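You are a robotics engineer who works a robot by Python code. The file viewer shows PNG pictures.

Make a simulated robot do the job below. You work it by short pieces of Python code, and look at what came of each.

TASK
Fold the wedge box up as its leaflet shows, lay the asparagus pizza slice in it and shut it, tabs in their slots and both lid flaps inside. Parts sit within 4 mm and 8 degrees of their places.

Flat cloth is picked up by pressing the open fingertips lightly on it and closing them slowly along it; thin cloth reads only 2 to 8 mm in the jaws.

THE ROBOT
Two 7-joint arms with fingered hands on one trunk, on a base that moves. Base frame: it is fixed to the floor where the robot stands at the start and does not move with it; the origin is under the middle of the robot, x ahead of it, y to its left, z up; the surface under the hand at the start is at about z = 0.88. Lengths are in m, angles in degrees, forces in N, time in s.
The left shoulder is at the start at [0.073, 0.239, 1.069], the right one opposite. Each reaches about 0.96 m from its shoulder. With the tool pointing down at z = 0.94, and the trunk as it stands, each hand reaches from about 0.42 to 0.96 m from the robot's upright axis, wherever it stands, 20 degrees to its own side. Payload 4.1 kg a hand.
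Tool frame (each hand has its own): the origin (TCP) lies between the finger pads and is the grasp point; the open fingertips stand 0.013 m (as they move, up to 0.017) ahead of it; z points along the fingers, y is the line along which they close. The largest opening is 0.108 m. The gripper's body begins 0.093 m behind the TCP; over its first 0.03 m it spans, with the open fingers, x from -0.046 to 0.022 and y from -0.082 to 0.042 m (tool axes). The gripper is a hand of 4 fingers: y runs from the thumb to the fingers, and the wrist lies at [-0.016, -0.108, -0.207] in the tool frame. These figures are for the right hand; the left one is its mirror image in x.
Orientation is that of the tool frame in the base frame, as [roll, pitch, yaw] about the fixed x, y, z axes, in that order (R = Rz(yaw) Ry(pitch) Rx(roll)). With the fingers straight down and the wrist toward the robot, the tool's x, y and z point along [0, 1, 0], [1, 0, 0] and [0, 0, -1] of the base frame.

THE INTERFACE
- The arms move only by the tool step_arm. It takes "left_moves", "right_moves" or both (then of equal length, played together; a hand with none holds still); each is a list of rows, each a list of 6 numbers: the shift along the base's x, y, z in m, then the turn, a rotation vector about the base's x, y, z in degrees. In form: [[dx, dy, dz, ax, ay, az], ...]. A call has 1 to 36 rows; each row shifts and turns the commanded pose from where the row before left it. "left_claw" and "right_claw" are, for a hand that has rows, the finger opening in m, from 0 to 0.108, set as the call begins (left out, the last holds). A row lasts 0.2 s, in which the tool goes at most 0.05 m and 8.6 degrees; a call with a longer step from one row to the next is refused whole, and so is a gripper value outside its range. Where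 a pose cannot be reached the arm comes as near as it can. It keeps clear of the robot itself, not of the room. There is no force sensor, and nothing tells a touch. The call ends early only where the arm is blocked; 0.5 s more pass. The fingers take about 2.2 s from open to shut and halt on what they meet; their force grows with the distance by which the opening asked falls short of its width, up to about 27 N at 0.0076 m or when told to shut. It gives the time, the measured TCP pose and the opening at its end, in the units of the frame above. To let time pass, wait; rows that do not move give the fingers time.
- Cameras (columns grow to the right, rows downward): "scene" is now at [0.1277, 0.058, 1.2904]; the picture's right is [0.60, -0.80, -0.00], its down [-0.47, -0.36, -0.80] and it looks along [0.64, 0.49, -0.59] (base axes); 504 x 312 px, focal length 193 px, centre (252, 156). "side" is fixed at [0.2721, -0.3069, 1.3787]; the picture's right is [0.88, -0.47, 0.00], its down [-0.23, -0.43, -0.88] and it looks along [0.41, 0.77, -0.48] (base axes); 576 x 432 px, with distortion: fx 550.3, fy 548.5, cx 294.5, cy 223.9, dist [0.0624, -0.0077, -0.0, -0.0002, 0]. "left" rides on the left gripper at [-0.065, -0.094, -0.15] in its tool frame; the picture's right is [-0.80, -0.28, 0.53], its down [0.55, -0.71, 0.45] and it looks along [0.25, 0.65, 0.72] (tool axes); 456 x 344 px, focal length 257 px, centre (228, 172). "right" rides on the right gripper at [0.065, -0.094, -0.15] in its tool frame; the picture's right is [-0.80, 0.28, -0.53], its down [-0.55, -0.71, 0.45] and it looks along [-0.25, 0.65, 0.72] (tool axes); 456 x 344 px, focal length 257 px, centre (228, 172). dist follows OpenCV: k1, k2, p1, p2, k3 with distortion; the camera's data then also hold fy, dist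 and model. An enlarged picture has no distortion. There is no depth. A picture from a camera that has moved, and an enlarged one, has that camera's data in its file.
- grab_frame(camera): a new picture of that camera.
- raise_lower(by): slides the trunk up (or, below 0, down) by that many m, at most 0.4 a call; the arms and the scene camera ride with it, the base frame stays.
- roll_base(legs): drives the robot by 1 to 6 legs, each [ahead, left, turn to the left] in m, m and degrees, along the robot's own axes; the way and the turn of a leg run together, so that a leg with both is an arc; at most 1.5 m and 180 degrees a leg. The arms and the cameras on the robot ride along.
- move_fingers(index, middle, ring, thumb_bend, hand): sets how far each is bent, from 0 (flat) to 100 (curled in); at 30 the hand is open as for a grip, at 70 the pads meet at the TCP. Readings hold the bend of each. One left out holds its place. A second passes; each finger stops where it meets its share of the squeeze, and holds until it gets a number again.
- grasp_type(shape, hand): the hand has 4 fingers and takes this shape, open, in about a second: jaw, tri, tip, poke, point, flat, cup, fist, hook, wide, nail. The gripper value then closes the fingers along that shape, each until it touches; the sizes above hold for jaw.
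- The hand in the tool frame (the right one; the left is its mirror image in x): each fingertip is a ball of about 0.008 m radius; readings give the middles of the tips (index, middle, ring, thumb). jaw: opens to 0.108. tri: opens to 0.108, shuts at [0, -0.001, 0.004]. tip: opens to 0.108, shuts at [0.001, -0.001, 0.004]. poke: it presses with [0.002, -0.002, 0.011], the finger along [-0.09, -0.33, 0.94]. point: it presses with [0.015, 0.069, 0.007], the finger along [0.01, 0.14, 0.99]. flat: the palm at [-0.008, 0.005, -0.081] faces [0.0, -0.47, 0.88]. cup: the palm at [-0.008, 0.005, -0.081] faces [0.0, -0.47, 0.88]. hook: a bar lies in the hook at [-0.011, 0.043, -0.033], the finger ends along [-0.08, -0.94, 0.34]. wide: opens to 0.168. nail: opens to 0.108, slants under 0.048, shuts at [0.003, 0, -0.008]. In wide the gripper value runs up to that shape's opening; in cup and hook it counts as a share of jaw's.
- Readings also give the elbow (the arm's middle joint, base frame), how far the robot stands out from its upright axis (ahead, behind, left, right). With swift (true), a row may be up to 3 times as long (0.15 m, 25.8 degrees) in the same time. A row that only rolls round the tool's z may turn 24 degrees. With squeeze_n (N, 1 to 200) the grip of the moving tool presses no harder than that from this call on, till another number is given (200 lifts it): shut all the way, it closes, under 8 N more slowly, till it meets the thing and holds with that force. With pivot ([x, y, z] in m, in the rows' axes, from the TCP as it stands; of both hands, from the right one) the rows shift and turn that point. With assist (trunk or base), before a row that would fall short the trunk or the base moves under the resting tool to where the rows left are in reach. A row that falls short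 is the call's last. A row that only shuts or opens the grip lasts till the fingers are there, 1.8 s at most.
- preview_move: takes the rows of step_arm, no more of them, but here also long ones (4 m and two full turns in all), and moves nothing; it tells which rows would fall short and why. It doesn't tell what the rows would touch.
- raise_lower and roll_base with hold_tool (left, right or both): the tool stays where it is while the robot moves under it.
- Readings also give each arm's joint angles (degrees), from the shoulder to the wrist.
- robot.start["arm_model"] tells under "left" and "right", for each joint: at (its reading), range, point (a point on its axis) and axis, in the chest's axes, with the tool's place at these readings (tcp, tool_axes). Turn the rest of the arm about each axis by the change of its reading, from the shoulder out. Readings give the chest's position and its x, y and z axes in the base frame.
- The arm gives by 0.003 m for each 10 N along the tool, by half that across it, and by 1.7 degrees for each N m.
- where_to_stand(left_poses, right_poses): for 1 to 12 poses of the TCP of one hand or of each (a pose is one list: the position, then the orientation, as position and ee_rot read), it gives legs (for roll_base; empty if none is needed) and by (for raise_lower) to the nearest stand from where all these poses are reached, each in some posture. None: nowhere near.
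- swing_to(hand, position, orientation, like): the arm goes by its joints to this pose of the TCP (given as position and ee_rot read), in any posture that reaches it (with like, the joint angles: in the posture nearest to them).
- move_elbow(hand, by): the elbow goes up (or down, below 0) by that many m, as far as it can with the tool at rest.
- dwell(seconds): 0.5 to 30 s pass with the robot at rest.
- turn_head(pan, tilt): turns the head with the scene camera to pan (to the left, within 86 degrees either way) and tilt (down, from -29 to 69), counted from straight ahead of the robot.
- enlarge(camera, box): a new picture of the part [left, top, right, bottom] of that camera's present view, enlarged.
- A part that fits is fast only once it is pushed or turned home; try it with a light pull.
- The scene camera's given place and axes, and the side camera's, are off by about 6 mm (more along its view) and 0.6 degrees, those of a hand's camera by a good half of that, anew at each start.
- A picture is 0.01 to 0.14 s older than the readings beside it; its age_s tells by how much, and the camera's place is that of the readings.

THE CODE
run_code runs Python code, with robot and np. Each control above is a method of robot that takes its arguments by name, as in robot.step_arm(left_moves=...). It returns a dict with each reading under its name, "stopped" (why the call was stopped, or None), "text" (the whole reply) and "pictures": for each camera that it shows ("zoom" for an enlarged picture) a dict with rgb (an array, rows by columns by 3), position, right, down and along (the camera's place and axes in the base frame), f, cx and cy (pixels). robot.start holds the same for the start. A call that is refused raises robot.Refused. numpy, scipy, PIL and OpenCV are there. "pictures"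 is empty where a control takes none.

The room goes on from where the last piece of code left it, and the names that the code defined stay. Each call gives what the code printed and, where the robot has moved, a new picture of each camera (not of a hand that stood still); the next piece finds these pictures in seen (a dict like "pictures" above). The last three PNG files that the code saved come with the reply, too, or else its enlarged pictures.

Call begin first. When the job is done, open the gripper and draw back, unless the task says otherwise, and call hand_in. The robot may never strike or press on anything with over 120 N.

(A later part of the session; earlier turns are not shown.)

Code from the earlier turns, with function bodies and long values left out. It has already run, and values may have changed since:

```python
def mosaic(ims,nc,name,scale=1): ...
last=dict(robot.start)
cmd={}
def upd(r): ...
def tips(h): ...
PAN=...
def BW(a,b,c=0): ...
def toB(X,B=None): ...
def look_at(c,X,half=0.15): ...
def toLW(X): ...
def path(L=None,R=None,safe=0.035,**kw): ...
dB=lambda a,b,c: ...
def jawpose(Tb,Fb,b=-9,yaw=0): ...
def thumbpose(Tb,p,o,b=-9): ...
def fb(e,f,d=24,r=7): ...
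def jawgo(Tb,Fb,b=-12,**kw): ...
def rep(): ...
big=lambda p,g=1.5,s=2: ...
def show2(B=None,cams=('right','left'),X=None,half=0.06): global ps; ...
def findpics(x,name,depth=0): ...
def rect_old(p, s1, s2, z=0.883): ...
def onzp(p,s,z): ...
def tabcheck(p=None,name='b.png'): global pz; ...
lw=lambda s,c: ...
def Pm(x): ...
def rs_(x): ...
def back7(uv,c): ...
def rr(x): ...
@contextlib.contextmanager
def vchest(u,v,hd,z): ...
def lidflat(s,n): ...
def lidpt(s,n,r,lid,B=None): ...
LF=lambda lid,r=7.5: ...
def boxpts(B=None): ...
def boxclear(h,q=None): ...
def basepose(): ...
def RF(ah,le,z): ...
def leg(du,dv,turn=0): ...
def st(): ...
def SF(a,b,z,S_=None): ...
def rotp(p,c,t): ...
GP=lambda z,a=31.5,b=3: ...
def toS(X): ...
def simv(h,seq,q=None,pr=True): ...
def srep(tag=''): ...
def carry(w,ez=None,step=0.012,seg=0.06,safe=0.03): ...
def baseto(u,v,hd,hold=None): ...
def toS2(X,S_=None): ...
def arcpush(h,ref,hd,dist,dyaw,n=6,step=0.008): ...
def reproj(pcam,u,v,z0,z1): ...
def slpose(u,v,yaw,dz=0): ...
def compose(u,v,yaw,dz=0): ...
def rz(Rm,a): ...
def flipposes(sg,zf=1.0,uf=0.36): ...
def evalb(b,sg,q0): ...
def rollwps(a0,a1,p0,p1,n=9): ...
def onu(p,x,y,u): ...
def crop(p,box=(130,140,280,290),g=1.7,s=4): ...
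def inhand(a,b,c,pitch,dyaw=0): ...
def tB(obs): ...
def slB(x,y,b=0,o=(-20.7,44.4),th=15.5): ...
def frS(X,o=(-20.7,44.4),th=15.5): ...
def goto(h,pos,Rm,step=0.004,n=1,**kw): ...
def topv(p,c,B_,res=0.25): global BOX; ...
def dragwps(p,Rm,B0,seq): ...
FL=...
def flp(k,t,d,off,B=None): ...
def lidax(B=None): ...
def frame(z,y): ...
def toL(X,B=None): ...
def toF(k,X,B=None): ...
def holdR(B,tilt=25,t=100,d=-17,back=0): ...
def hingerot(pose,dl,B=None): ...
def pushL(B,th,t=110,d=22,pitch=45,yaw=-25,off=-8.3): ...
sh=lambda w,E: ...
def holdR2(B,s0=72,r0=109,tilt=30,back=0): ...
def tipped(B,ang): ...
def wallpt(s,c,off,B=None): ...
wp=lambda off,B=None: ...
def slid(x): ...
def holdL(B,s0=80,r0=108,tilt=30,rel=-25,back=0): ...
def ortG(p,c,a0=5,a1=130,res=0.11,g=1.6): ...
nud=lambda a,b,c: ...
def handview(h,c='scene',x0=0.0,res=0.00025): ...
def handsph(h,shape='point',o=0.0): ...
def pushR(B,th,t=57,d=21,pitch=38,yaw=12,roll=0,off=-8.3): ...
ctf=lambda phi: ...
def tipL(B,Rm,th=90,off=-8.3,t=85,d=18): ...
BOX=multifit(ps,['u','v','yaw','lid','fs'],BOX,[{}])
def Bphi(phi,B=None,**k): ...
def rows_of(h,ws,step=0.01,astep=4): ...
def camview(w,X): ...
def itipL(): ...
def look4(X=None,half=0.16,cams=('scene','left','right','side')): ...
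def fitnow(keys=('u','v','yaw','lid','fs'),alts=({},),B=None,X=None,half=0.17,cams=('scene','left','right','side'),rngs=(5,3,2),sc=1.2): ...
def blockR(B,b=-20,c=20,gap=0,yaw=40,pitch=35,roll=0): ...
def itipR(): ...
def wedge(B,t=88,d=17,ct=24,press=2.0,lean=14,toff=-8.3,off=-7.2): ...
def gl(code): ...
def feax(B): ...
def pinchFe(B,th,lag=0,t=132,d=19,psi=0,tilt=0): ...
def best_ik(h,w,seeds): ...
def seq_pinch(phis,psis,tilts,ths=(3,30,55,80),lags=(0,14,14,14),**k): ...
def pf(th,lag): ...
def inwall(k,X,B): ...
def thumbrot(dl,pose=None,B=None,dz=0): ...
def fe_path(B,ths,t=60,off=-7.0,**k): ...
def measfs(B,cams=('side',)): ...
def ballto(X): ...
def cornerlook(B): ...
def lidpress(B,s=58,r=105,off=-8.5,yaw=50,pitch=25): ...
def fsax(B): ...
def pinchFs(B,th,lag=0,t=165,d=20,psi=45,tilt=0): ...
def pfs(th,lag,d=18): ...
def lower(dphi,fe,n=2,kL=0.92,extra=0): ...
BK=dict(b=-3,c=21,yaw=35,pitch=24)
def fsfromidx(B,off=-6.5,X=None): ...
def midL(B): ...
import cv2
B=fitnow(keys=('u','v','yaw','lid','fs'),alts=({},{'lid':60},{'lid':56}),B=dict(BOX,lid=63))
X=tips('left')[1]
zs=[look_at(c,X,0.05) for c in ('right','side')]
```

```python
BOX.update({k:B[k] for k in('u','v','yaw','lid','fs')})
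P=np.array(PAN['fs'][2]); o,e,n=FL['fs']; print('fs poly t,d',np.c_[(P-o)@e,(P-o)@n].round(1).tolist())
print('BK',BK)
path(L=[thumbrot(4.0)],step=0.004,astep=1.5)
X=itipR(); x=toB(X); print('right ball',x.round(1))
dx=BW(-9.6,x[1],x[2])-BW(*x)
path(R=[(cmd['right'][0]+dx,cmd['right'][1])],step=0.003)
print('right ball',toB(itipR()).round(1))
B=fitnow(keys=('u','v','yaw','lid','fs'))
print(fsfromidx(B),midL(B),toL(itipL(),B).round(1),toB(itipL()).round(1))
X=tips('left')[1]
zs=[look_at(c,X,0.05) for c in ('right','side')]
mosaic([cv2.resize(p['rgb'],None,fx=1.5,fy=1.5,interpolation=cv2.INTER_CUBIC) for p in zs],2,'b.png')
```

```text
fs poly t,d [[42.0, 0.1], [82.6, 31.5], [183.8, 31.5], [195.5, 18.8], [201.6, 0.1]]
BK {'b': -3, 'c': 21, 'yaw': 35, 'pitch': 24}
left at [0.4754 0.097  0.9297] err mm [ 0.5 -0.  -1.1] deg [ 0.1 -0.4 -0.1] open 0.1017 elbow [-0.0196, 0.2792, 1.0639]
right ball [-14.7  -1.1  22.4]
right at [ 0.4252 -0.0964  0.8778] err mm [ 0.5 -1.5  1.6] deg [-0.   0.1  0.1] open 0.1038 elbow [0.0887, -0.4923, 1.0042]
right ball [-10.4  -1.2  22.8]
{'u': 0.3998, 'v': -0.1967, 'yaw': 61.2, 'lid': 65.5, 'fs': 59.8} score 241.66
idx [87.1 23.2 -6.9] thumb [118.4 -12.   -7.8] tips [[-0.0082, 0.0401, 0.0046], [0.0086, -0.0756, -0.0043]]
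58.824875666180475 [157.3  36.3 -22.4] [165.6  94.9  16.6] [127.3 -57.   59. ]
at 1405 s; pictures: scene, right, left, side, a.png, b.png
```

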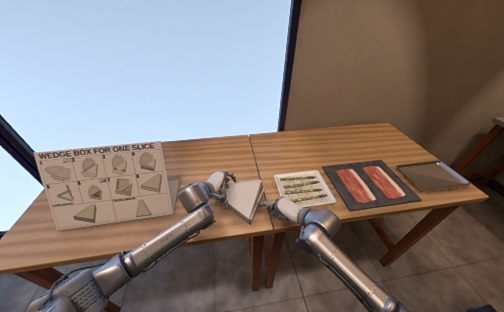

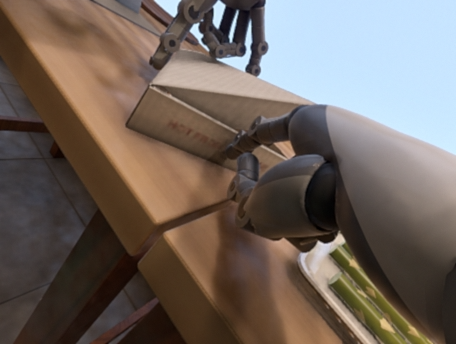

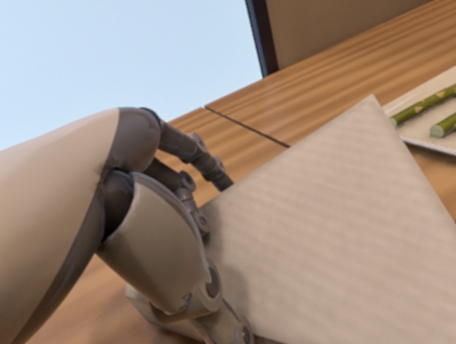

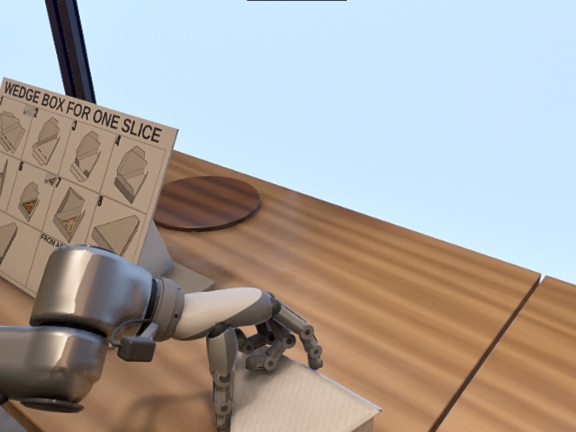

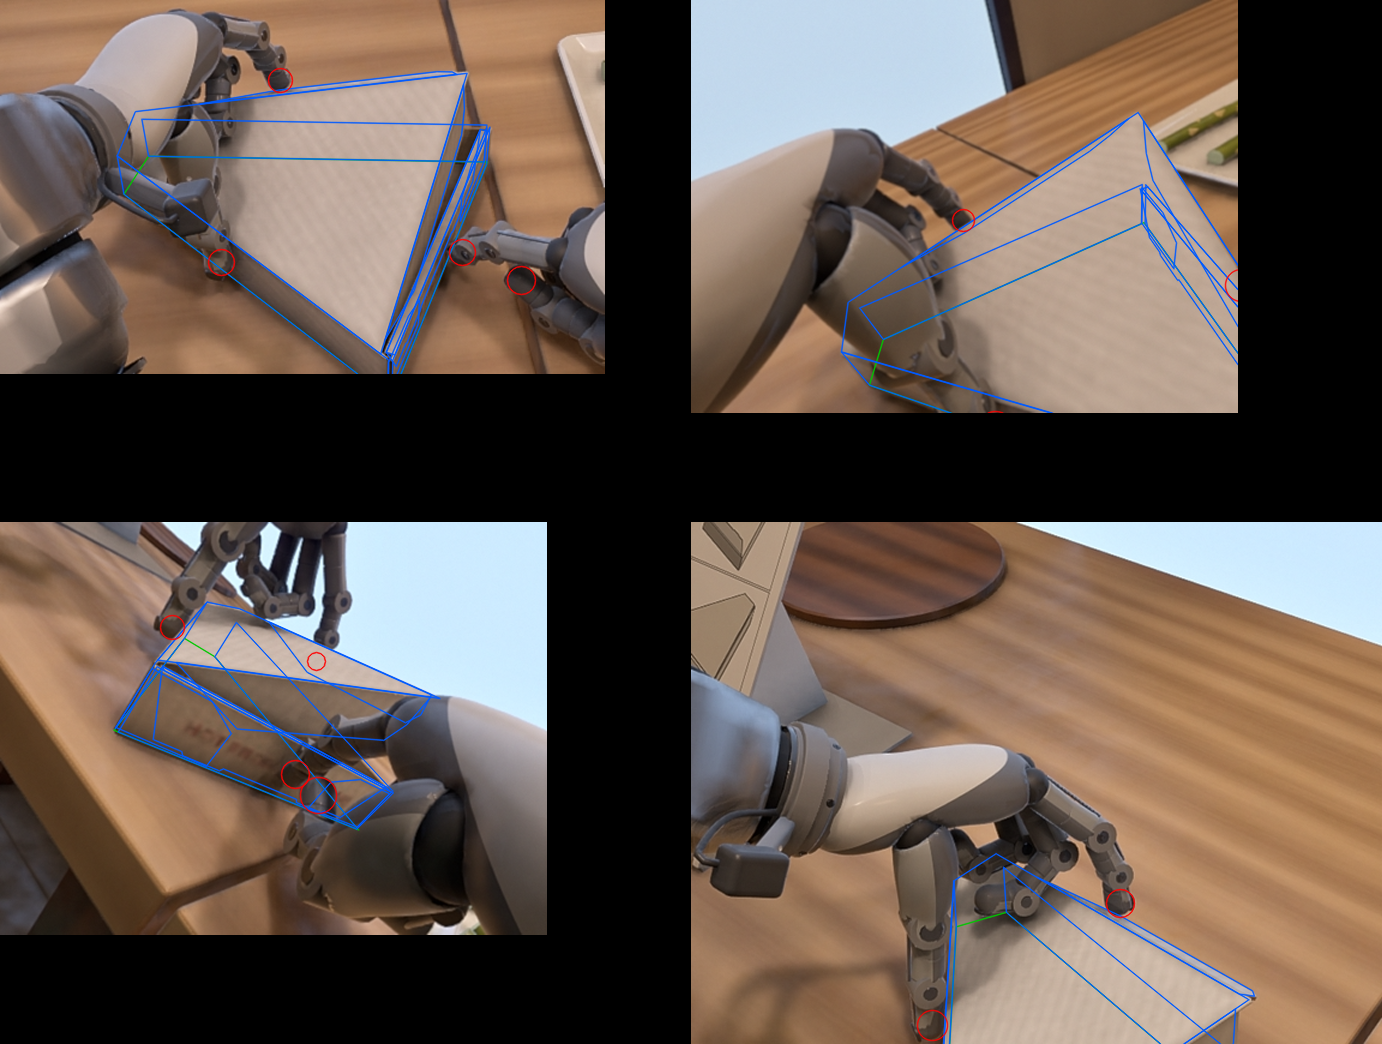

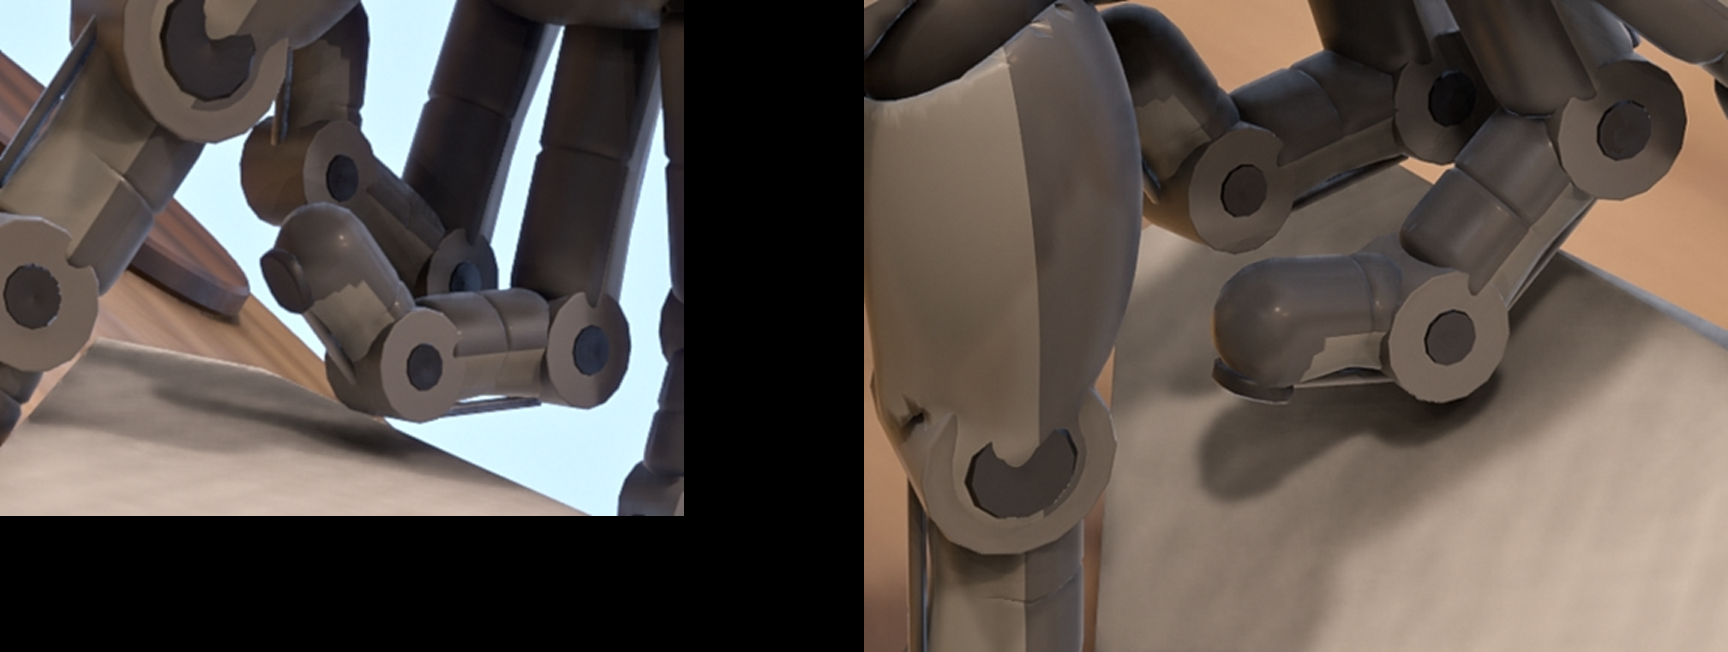

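```python
BOX.update({k:B[k] for k in('u','v','yaw','lid','fs')})
def closeidx(n,w=2):
    upd(robot.move_fingers(hand='left',index=n)); print(last['left_bend'],last['left_fingertips'][0],round(fsfromidx(BOX,-7),1))
    for i in range(w):
        upd(robot.dwell(seconds=1.0)); print(last['left_bend'],last['left_fingertips'][0],round(fsfromidx(BOX,-7),1))
    B=fitnow(keys=('u','v','yaw','lid'),B=dict(BOX,fs=float(np.clip(fsfromidx(BOX,-7),50,110))))
    B['fs']=fsfromidx(B,-7)
    print('fs from idx',round(B['fs'],1),'idx',toF('fs',itipL(),B).round(1),'mid',midL(B),'box',toB(itipL()).round(1),'corner in wall',[round(inwall('wr',flp('fs',82.6,31.5,0,B),B),1),round((flp('fs',82.6,31.5,0,B)[2]-0.8822)*1000,1)])
    return B
B=closeidx(52)
```

```text
[55.0, 88.0, 100.0, 13.0] [-0.0085, 0.029, 0.0039] 91.4
[51.0, 88.0, 100.0, 14.0] [-0.009, 0.0334, 0.0038] 76.1
[52.0, 88.0, 100.0, 13.0] [-0.0083, 0.0302, 0.0042] 86.1
{'u': 0.3999, 'v': -0.1964, 'yaw': 61.8, 'lid': 64.4} score 217.36
idx [87.6 18.9 -7.6] thumb [119.7 -11.3  -6.8] tips [[-0.0083, 0.0302, 0.0042], [0.0091, -0.0757, -0.0048]]
fs from idx 84.3 idx [87.6 19.2 -7. ] mid [157.8  38.8 -21.1] box [124.4 -48.2  56.5] corner in wall [np.float64(-5.1), np.float64(41.5)]
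at 1409 s; pictures: scene, right, left, side, a.png
```

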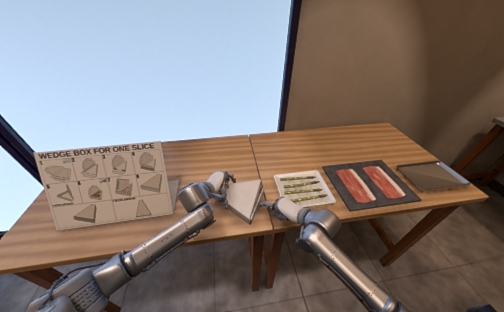

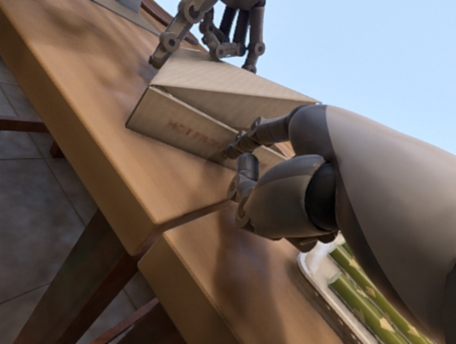

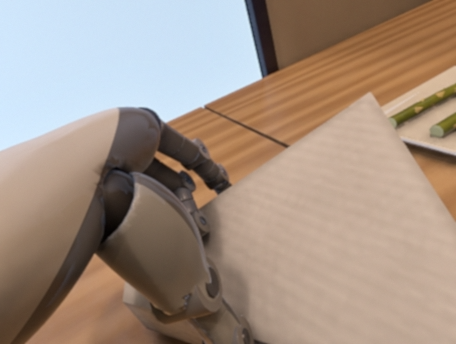

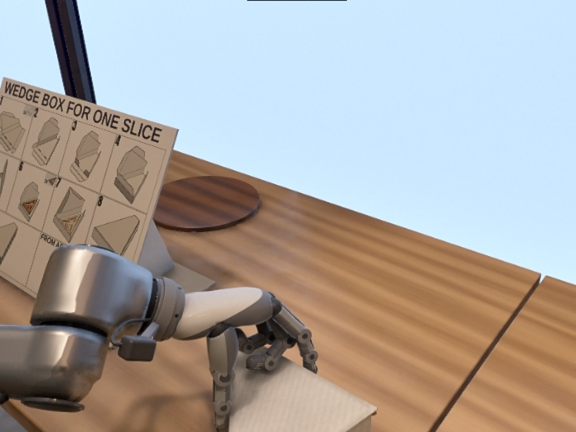

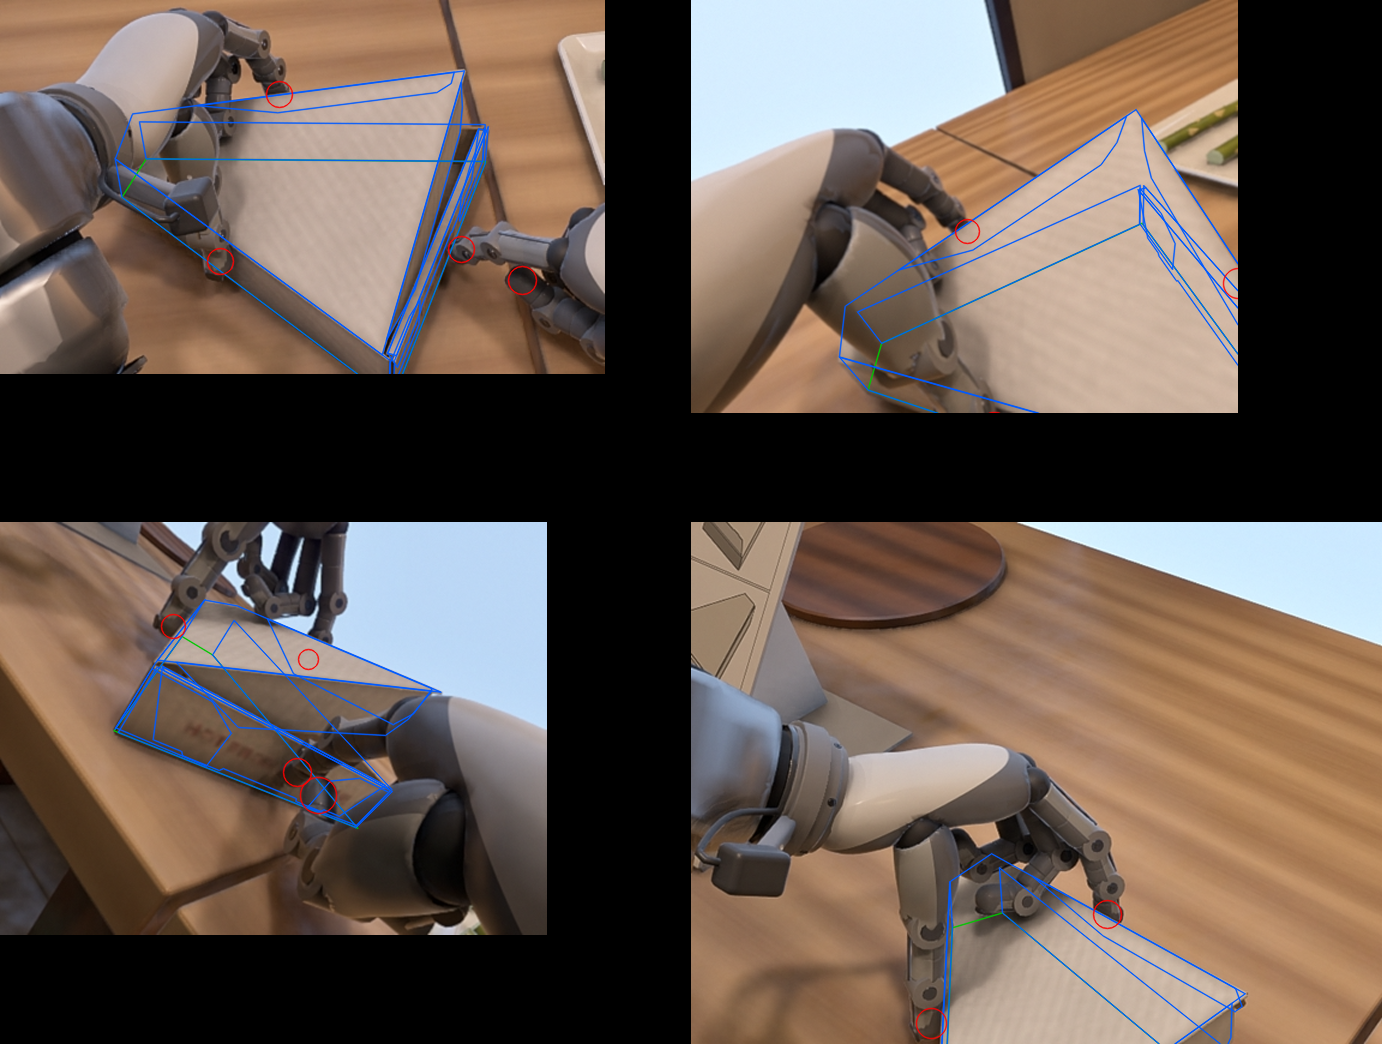

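```python
BOX.update({k:B[k] for k in('u','v','yaw','lid','fs')})
B=closeidx(56,w=4)
```

```text
[60.0, 88.0, 100.0, 11.0] [-0.0088, 0.0222, 0.0048] 109.9
[60.0, 88.0, 100.0, 11.0] [-0.0083, 0.022, 0.0038] 111.3
[60.0, 88.0, 100.0, 10.0] [-0.0083, 0.022, 0.0038] 111.3
[60.0, 88.0, 100.0, 10.0] [-0.0076, 0.0202, 0.0048] 115.5
[60.0, 88.0, 100.0, 10.0] [-0.0076, 0.0202, 0.0048] 115.4
{'u': 0.4001, 'v': -0.1965, 'yaw': 62.5, 'lid': 62.8} score 208.2
idx [86.3 20.5 -6.6] thumb [119.8 -12.3  -7.3] tips [[-0.0076, 0.0202, 0.0048], [0.0093, -0.0773, -0.0044]]
fs from idx 111.2 idx [86.3 20.3 -7. ] mid [158.3  40.3 -19.4] box [121.7 -40.6  52.4] corner in wall [np.float64(9.3), np.float64(40.6)]
at 1414 s; pictures: scene, right, left, side, a.png
```

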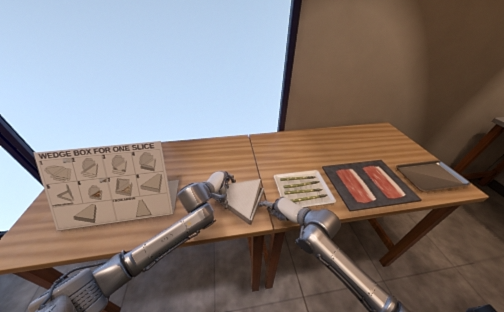

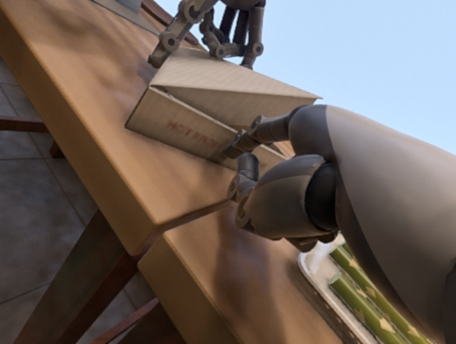

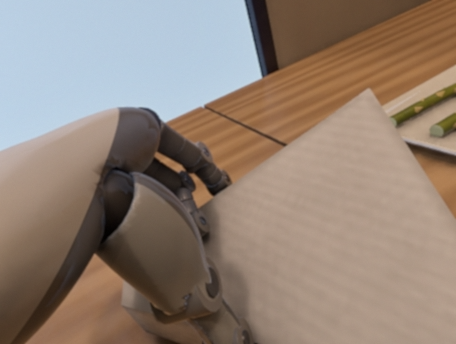

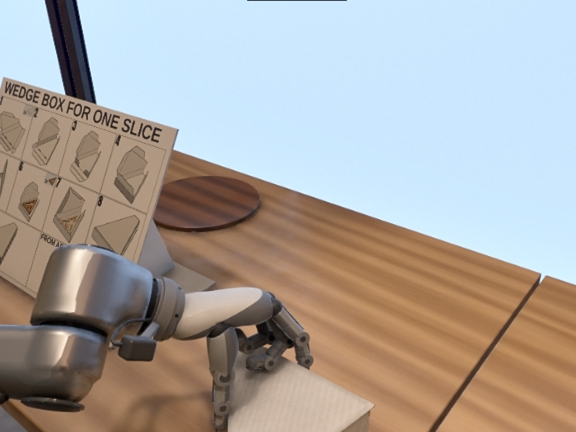

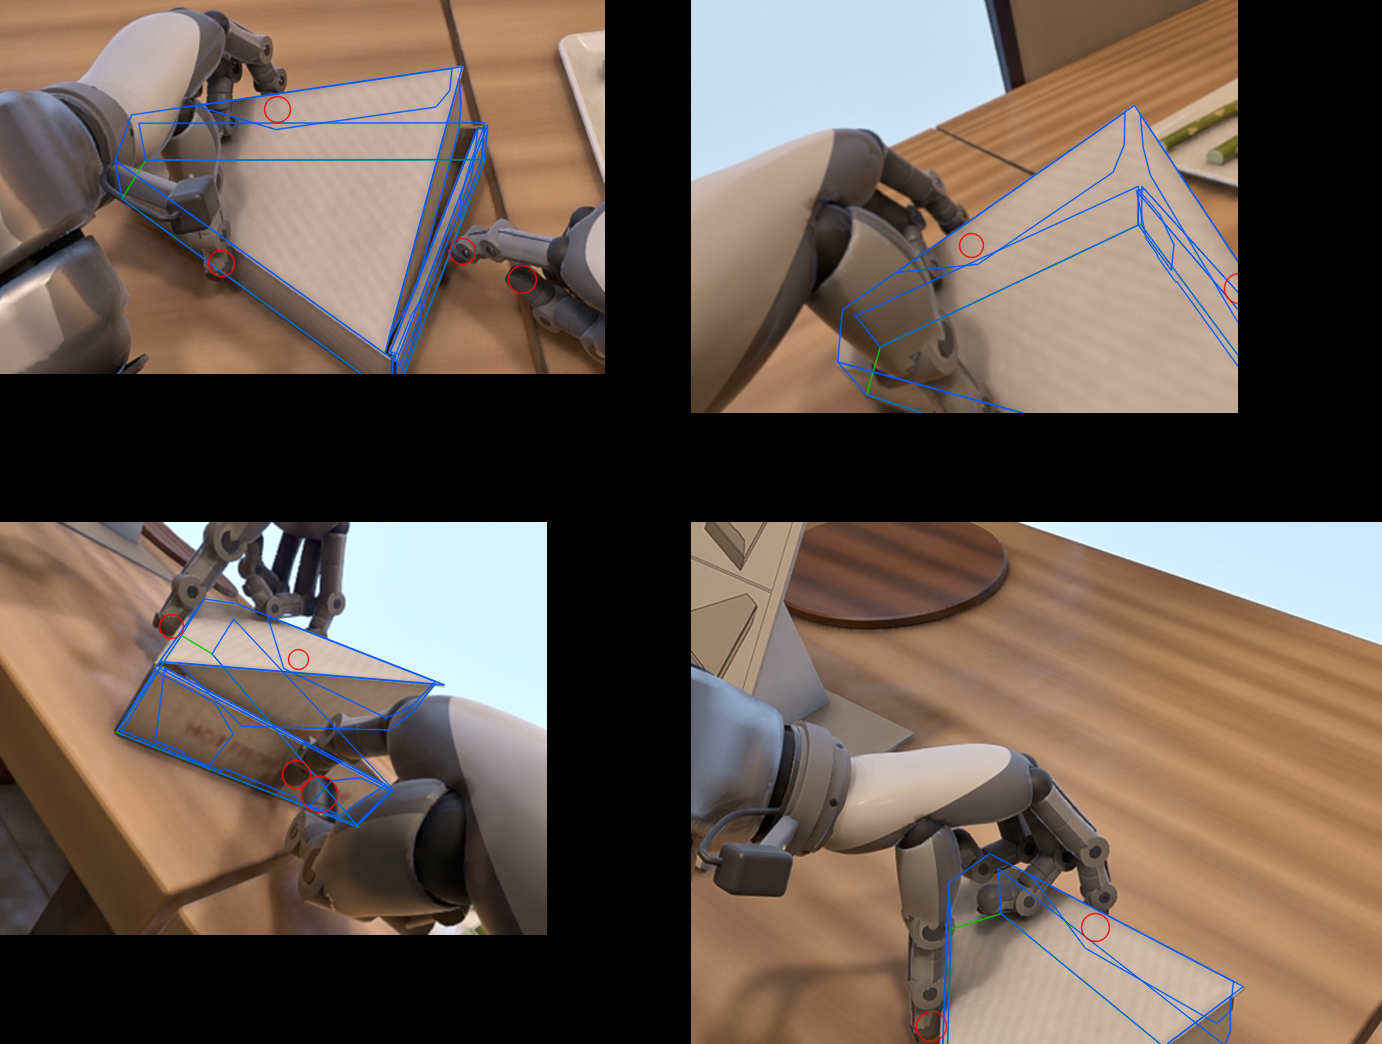

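```python
BOX.update({k:B[k] for k in('u','v','yaw','lid','fs')})
def status():
    B=fitnow(keys=('u','v','yaw','lid'),B=dict(BOX),alts=({},{'lid':BOX['lid']+3},{'lid':BOX['lid']+6}))
    B['fs']=fsfromidx(B,-7)
    print('fs from idx',round(B['fs'],1),'idx',toF('fs',itipL(),B).round(1),'mid',midL(B),'box',toB(itipL()).round(1),'idx in wall',round(inwall('wr',itipL(),B),1),last['left_bend'])
    for a in (B['fs'],95): 
        Bq=dict(B,fs=a); X=flp('fs',82.6,31.5,0,Bq); print(' corner at fs',round(a),'in wall',round(inwall('wr',X,Bq),1),'height',round((X[2]-0.8822)*1000,1))
    return B
path(L=[thumbrot(3.5)],step=0.003,astep=1.0)
B=status()
```

```text
left at [0.4763 0.0978 0.9262] err mm [ 0.2  1.3 -0.4] deg [ 0.2 -0.2 -0.1] open 0.093 elbow [-0.0077, 0.2821, 1.0723]
{'u': 0.4014, 'v': -0.1971, 'yaw': 62.4, 'lid': 64.5} score 204.14
idx [ 86.9  20.5 -16.3] thumb [120.4 -12.2  -9. ] tips [[-0.0091, 0.0307, 0.0056], [0.0092, -0.0766, -0.0037]]
fs from idx 88.3 idx [86.9 25.2 -7. ] mid [158.8  39.3 -20.6] box [122.9 -52.8  49.8] idx in wall -7.4 [53.0, 88.0, 100.0, 13.0]
 corner at fs 88 in wall -3.1 height 40.5
 corner at fs 95 in wall 0.4 height 39.4
at 1415 s; pictures: scene, left, side, a.png
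```

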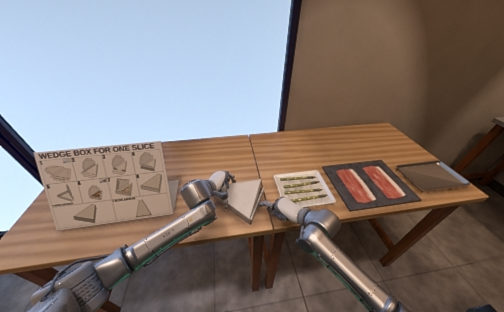

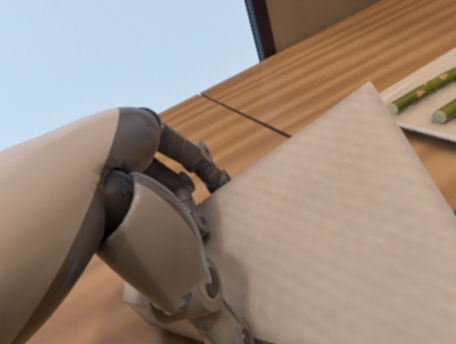

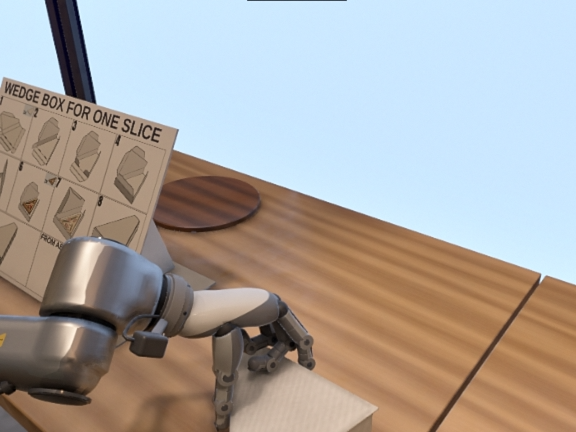

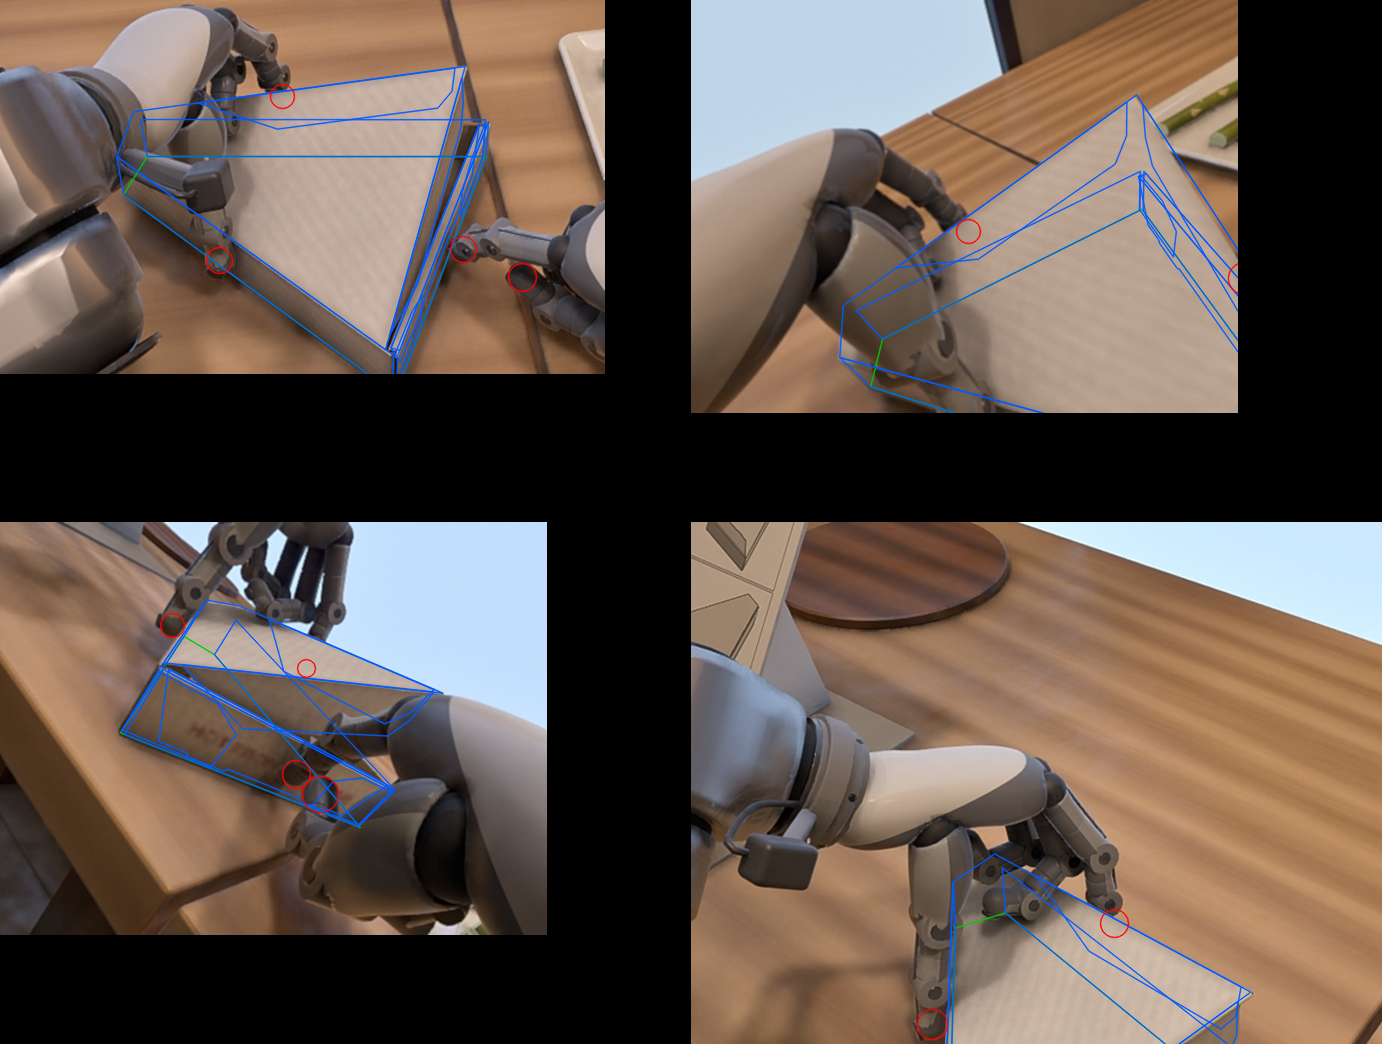

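```python
BOX.update({k:B[k] for k in('u','v','yaw','lid')})
for i in range(5):
    upd(robot.dwell(seconds=0.5)); print(last['left_bend'],last['left_fingertips'][0],round(fsfromidx(BOX,-7),1))
B=status()
```

```text
[55.0, 88.0, 100.0, 13.0] [-0.0085, 0.0277, 0.005] 94.9
[53.0, 88.0, 100.0, 13.0] [-0.0086, 0.0303, 0.0049] 88.7
[60.0, 88.0, 100.0, 13.0] [-0.0072, 0.0217, 0.0027] 111.1
[49.0, 88.0, 100.0, 13.0] [-0.0103, 0.0349, 0.0053] 80.1
[55.0, 88.0, 100.0, 13.0] [-0.0084, 0.0274, 0.0038] 95.9
{'u': 0.4007, 'v': -0.1972, 'yaw': 62.1, 'lid': 65.2} score 195.16
idx [ 85.4  18.4 -12.6] thumb [120.4 -12.1  -9.1] tips [[-0.0084, 0.0274, 0.0038], [0.0092, -0.0766, -0.0037]]
fs from idx 95.1 idx [85.4 21.2 -7. ] mid [158.3  37.9 -20.8] box [123.2 -47.3  50.5] idx in wall -4.0 [55.0, 88.0, 100.0, 13.0]
 corner at fs 95 in wall 0.5 height 38.4
 corner at fs 95 in wall 0.4 height 38.4
at 1419 s; pictures: scene, side, a.png
```

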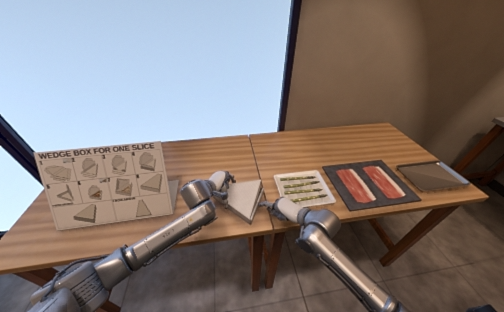

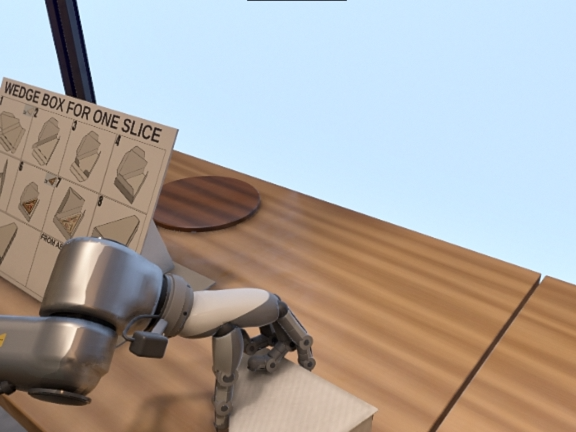

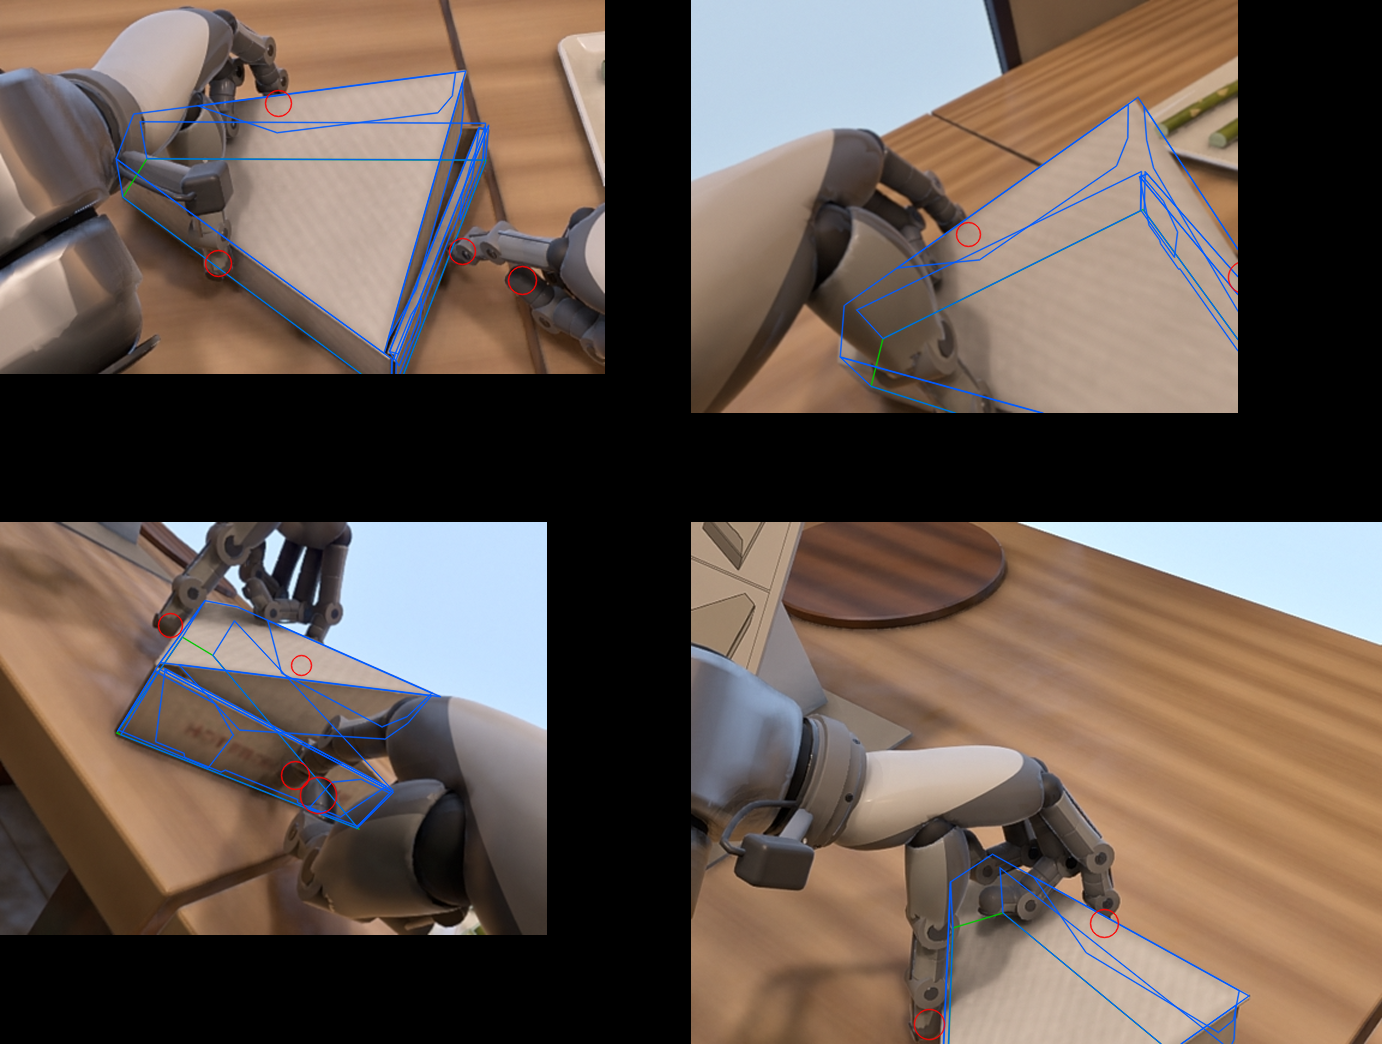

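```python
BOX.update({k:B[k] for k in('u','v','yaw','lid')})
X=itipL()+np.array([0,0,0.025]); ims=[]
for i in range(6):
    upd(robot.dwell(seconds=0.5)); r0=(last['left_bend'][0],last['left_fingertips'][0])
    p=look_at('side',X,0.04); ims.append(p['rgb']); print(r0,last['left_bend'][0],last['time_s'],last['left_opening'])
mosaic(ims,3,'b.png')
```

```text
(52.0, [-0.0101, 0.0319, 0.0037]) 52.0 1419.2 0.0947
(55.0, [-0.0091, 0.0273, 0.0052]) 55.0 1419.9 0.0905
(53.0, [-0.01, 0.0303, 0.0059]) 53.0 1420.7 0.0933
(59.0, [-0.0069, 0.0238, 0.0027]) 59.0 1421.5 0.0869
(50.0, [-0.0128, 0.0334, 0.0047]) 50.0 1422.3 0.0973
(60.0, [-0.0059, 0.0223, 0.0044]) 60.0 1423.1 0.0846
at 1423 s; pictures: scene, side, b.png
```

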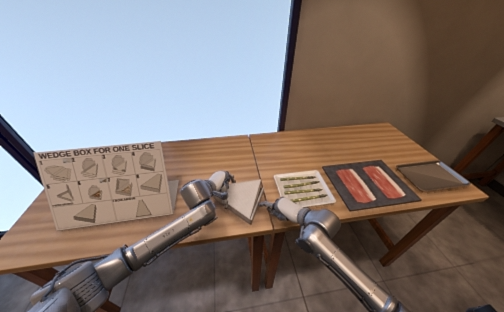

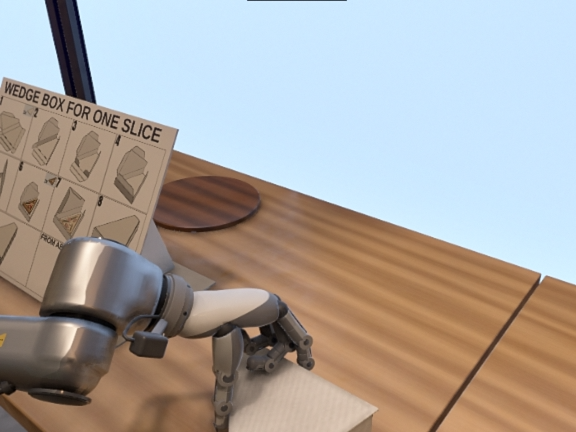

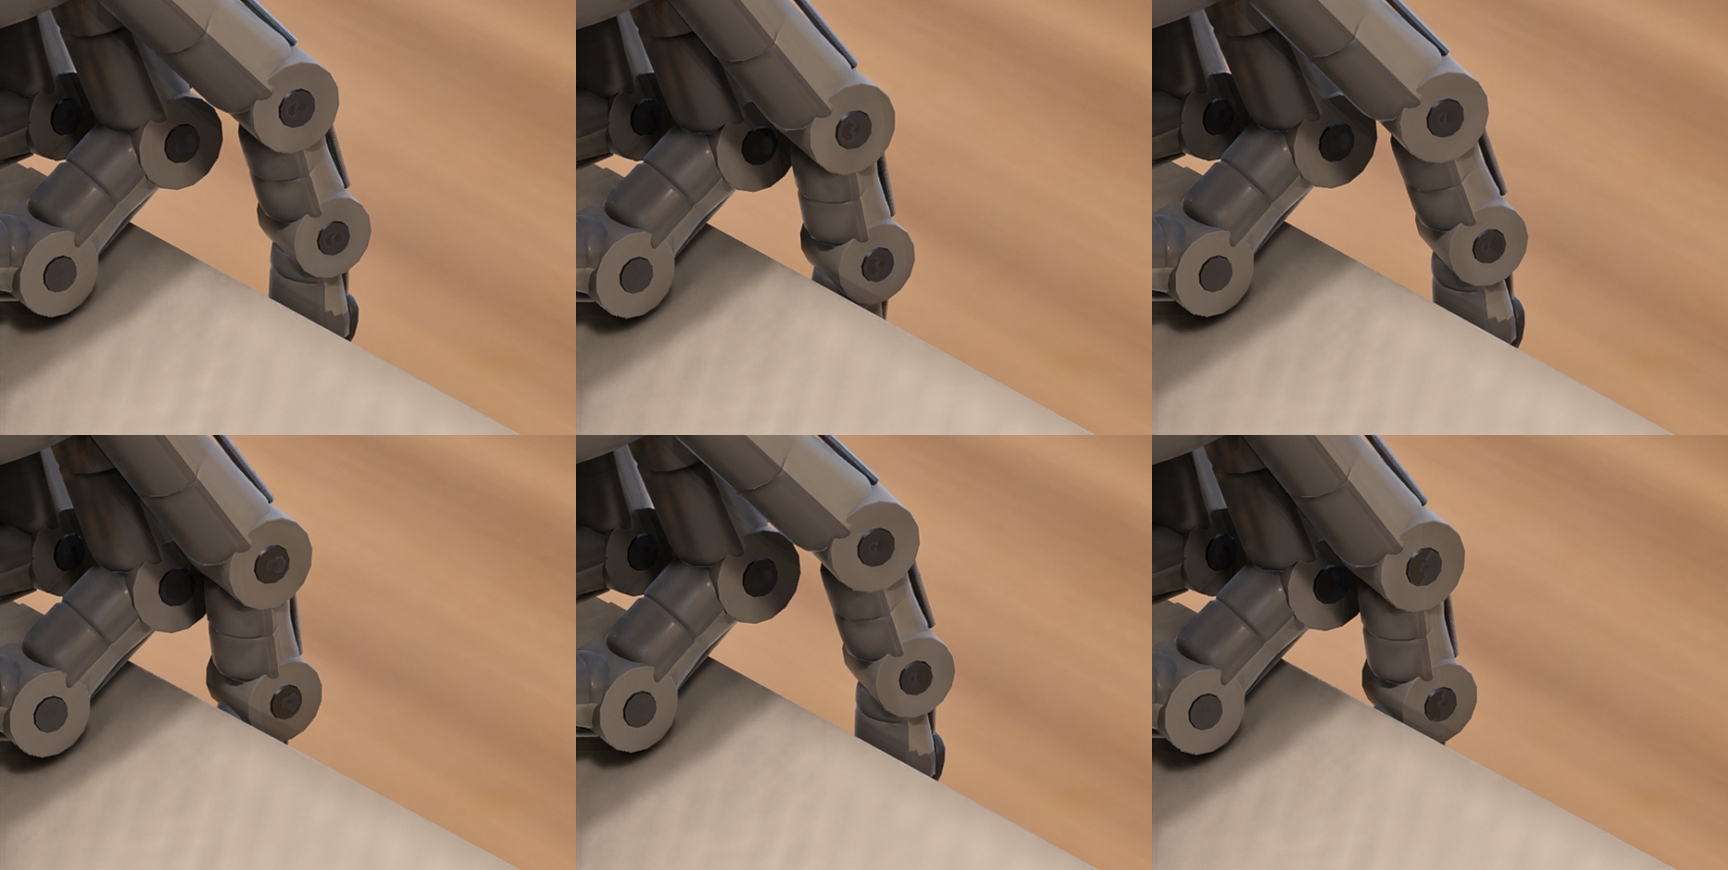

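```python
upd(robot.step_arm(left_moves=[[0]*6],squeeze_n=7)); print(last['left_bend'],last['left_fingertips'][0],round(fsfromidx(BOX,-7),1))
for i in range(6):
    upd(robot.dwell(seconds=0.5)); print(last['left_bend'],last['left_fingertips'][0],round(fsfromidx(BOX,-7),1))
B=status()
```

```text
[54.0, 88.0, 100.0, 12.0] [-0.009, 0.0283, 0.0041] 92.5
[53.0, 88.0, 100.0, 12.0] [-0.0096, 0.0296, 0.0047] 89.2
[53.0, 88.0, 100.0, 12.0] [-0.0096, 0.0296, 0.0047] 89.3
[53.0, 88.0, 100.0, 12.0] [-0.0096, 0.0296, 0.0047] 89.2
[53.0, 88.0, 100.0, 12.0] [-0.0096, 0.0296, 0.0047] 89.2
[53.0, 88.0, 100.0, 12.0] [-0.0096, 0.0296, 0.0047] 89.2
[53.0, 88.0, 100.0, 12.0] [-0.0096, 0.0296, 0.0047] 89.2
{'u': 0.4008, 'v': -0.1972, 'yaw': 62.1, 'lid': 65.3} score 202.67
idx [ 86.9  18.2 -15. ] thumb [120.7 -12.   -9. ] tips [[-0.0096, 0.0296, 0.0047], [0.0092, -0.0766, -0.0037]]
fs from idx 89.0 idx [86.9 22.5 -7. ] mid [158.5  38.3 -21.6] box [123.2 -50.   50.7] idx in wall -6.4 [53.0, 88.0, 100.0, 12.0]
 corner at fs 89 in wall -2.7 height 39.1
 corner at fs 95 in wall 0.4 height 38.2
at 1427 s; pictures: scene, right, left, side, a.png
```

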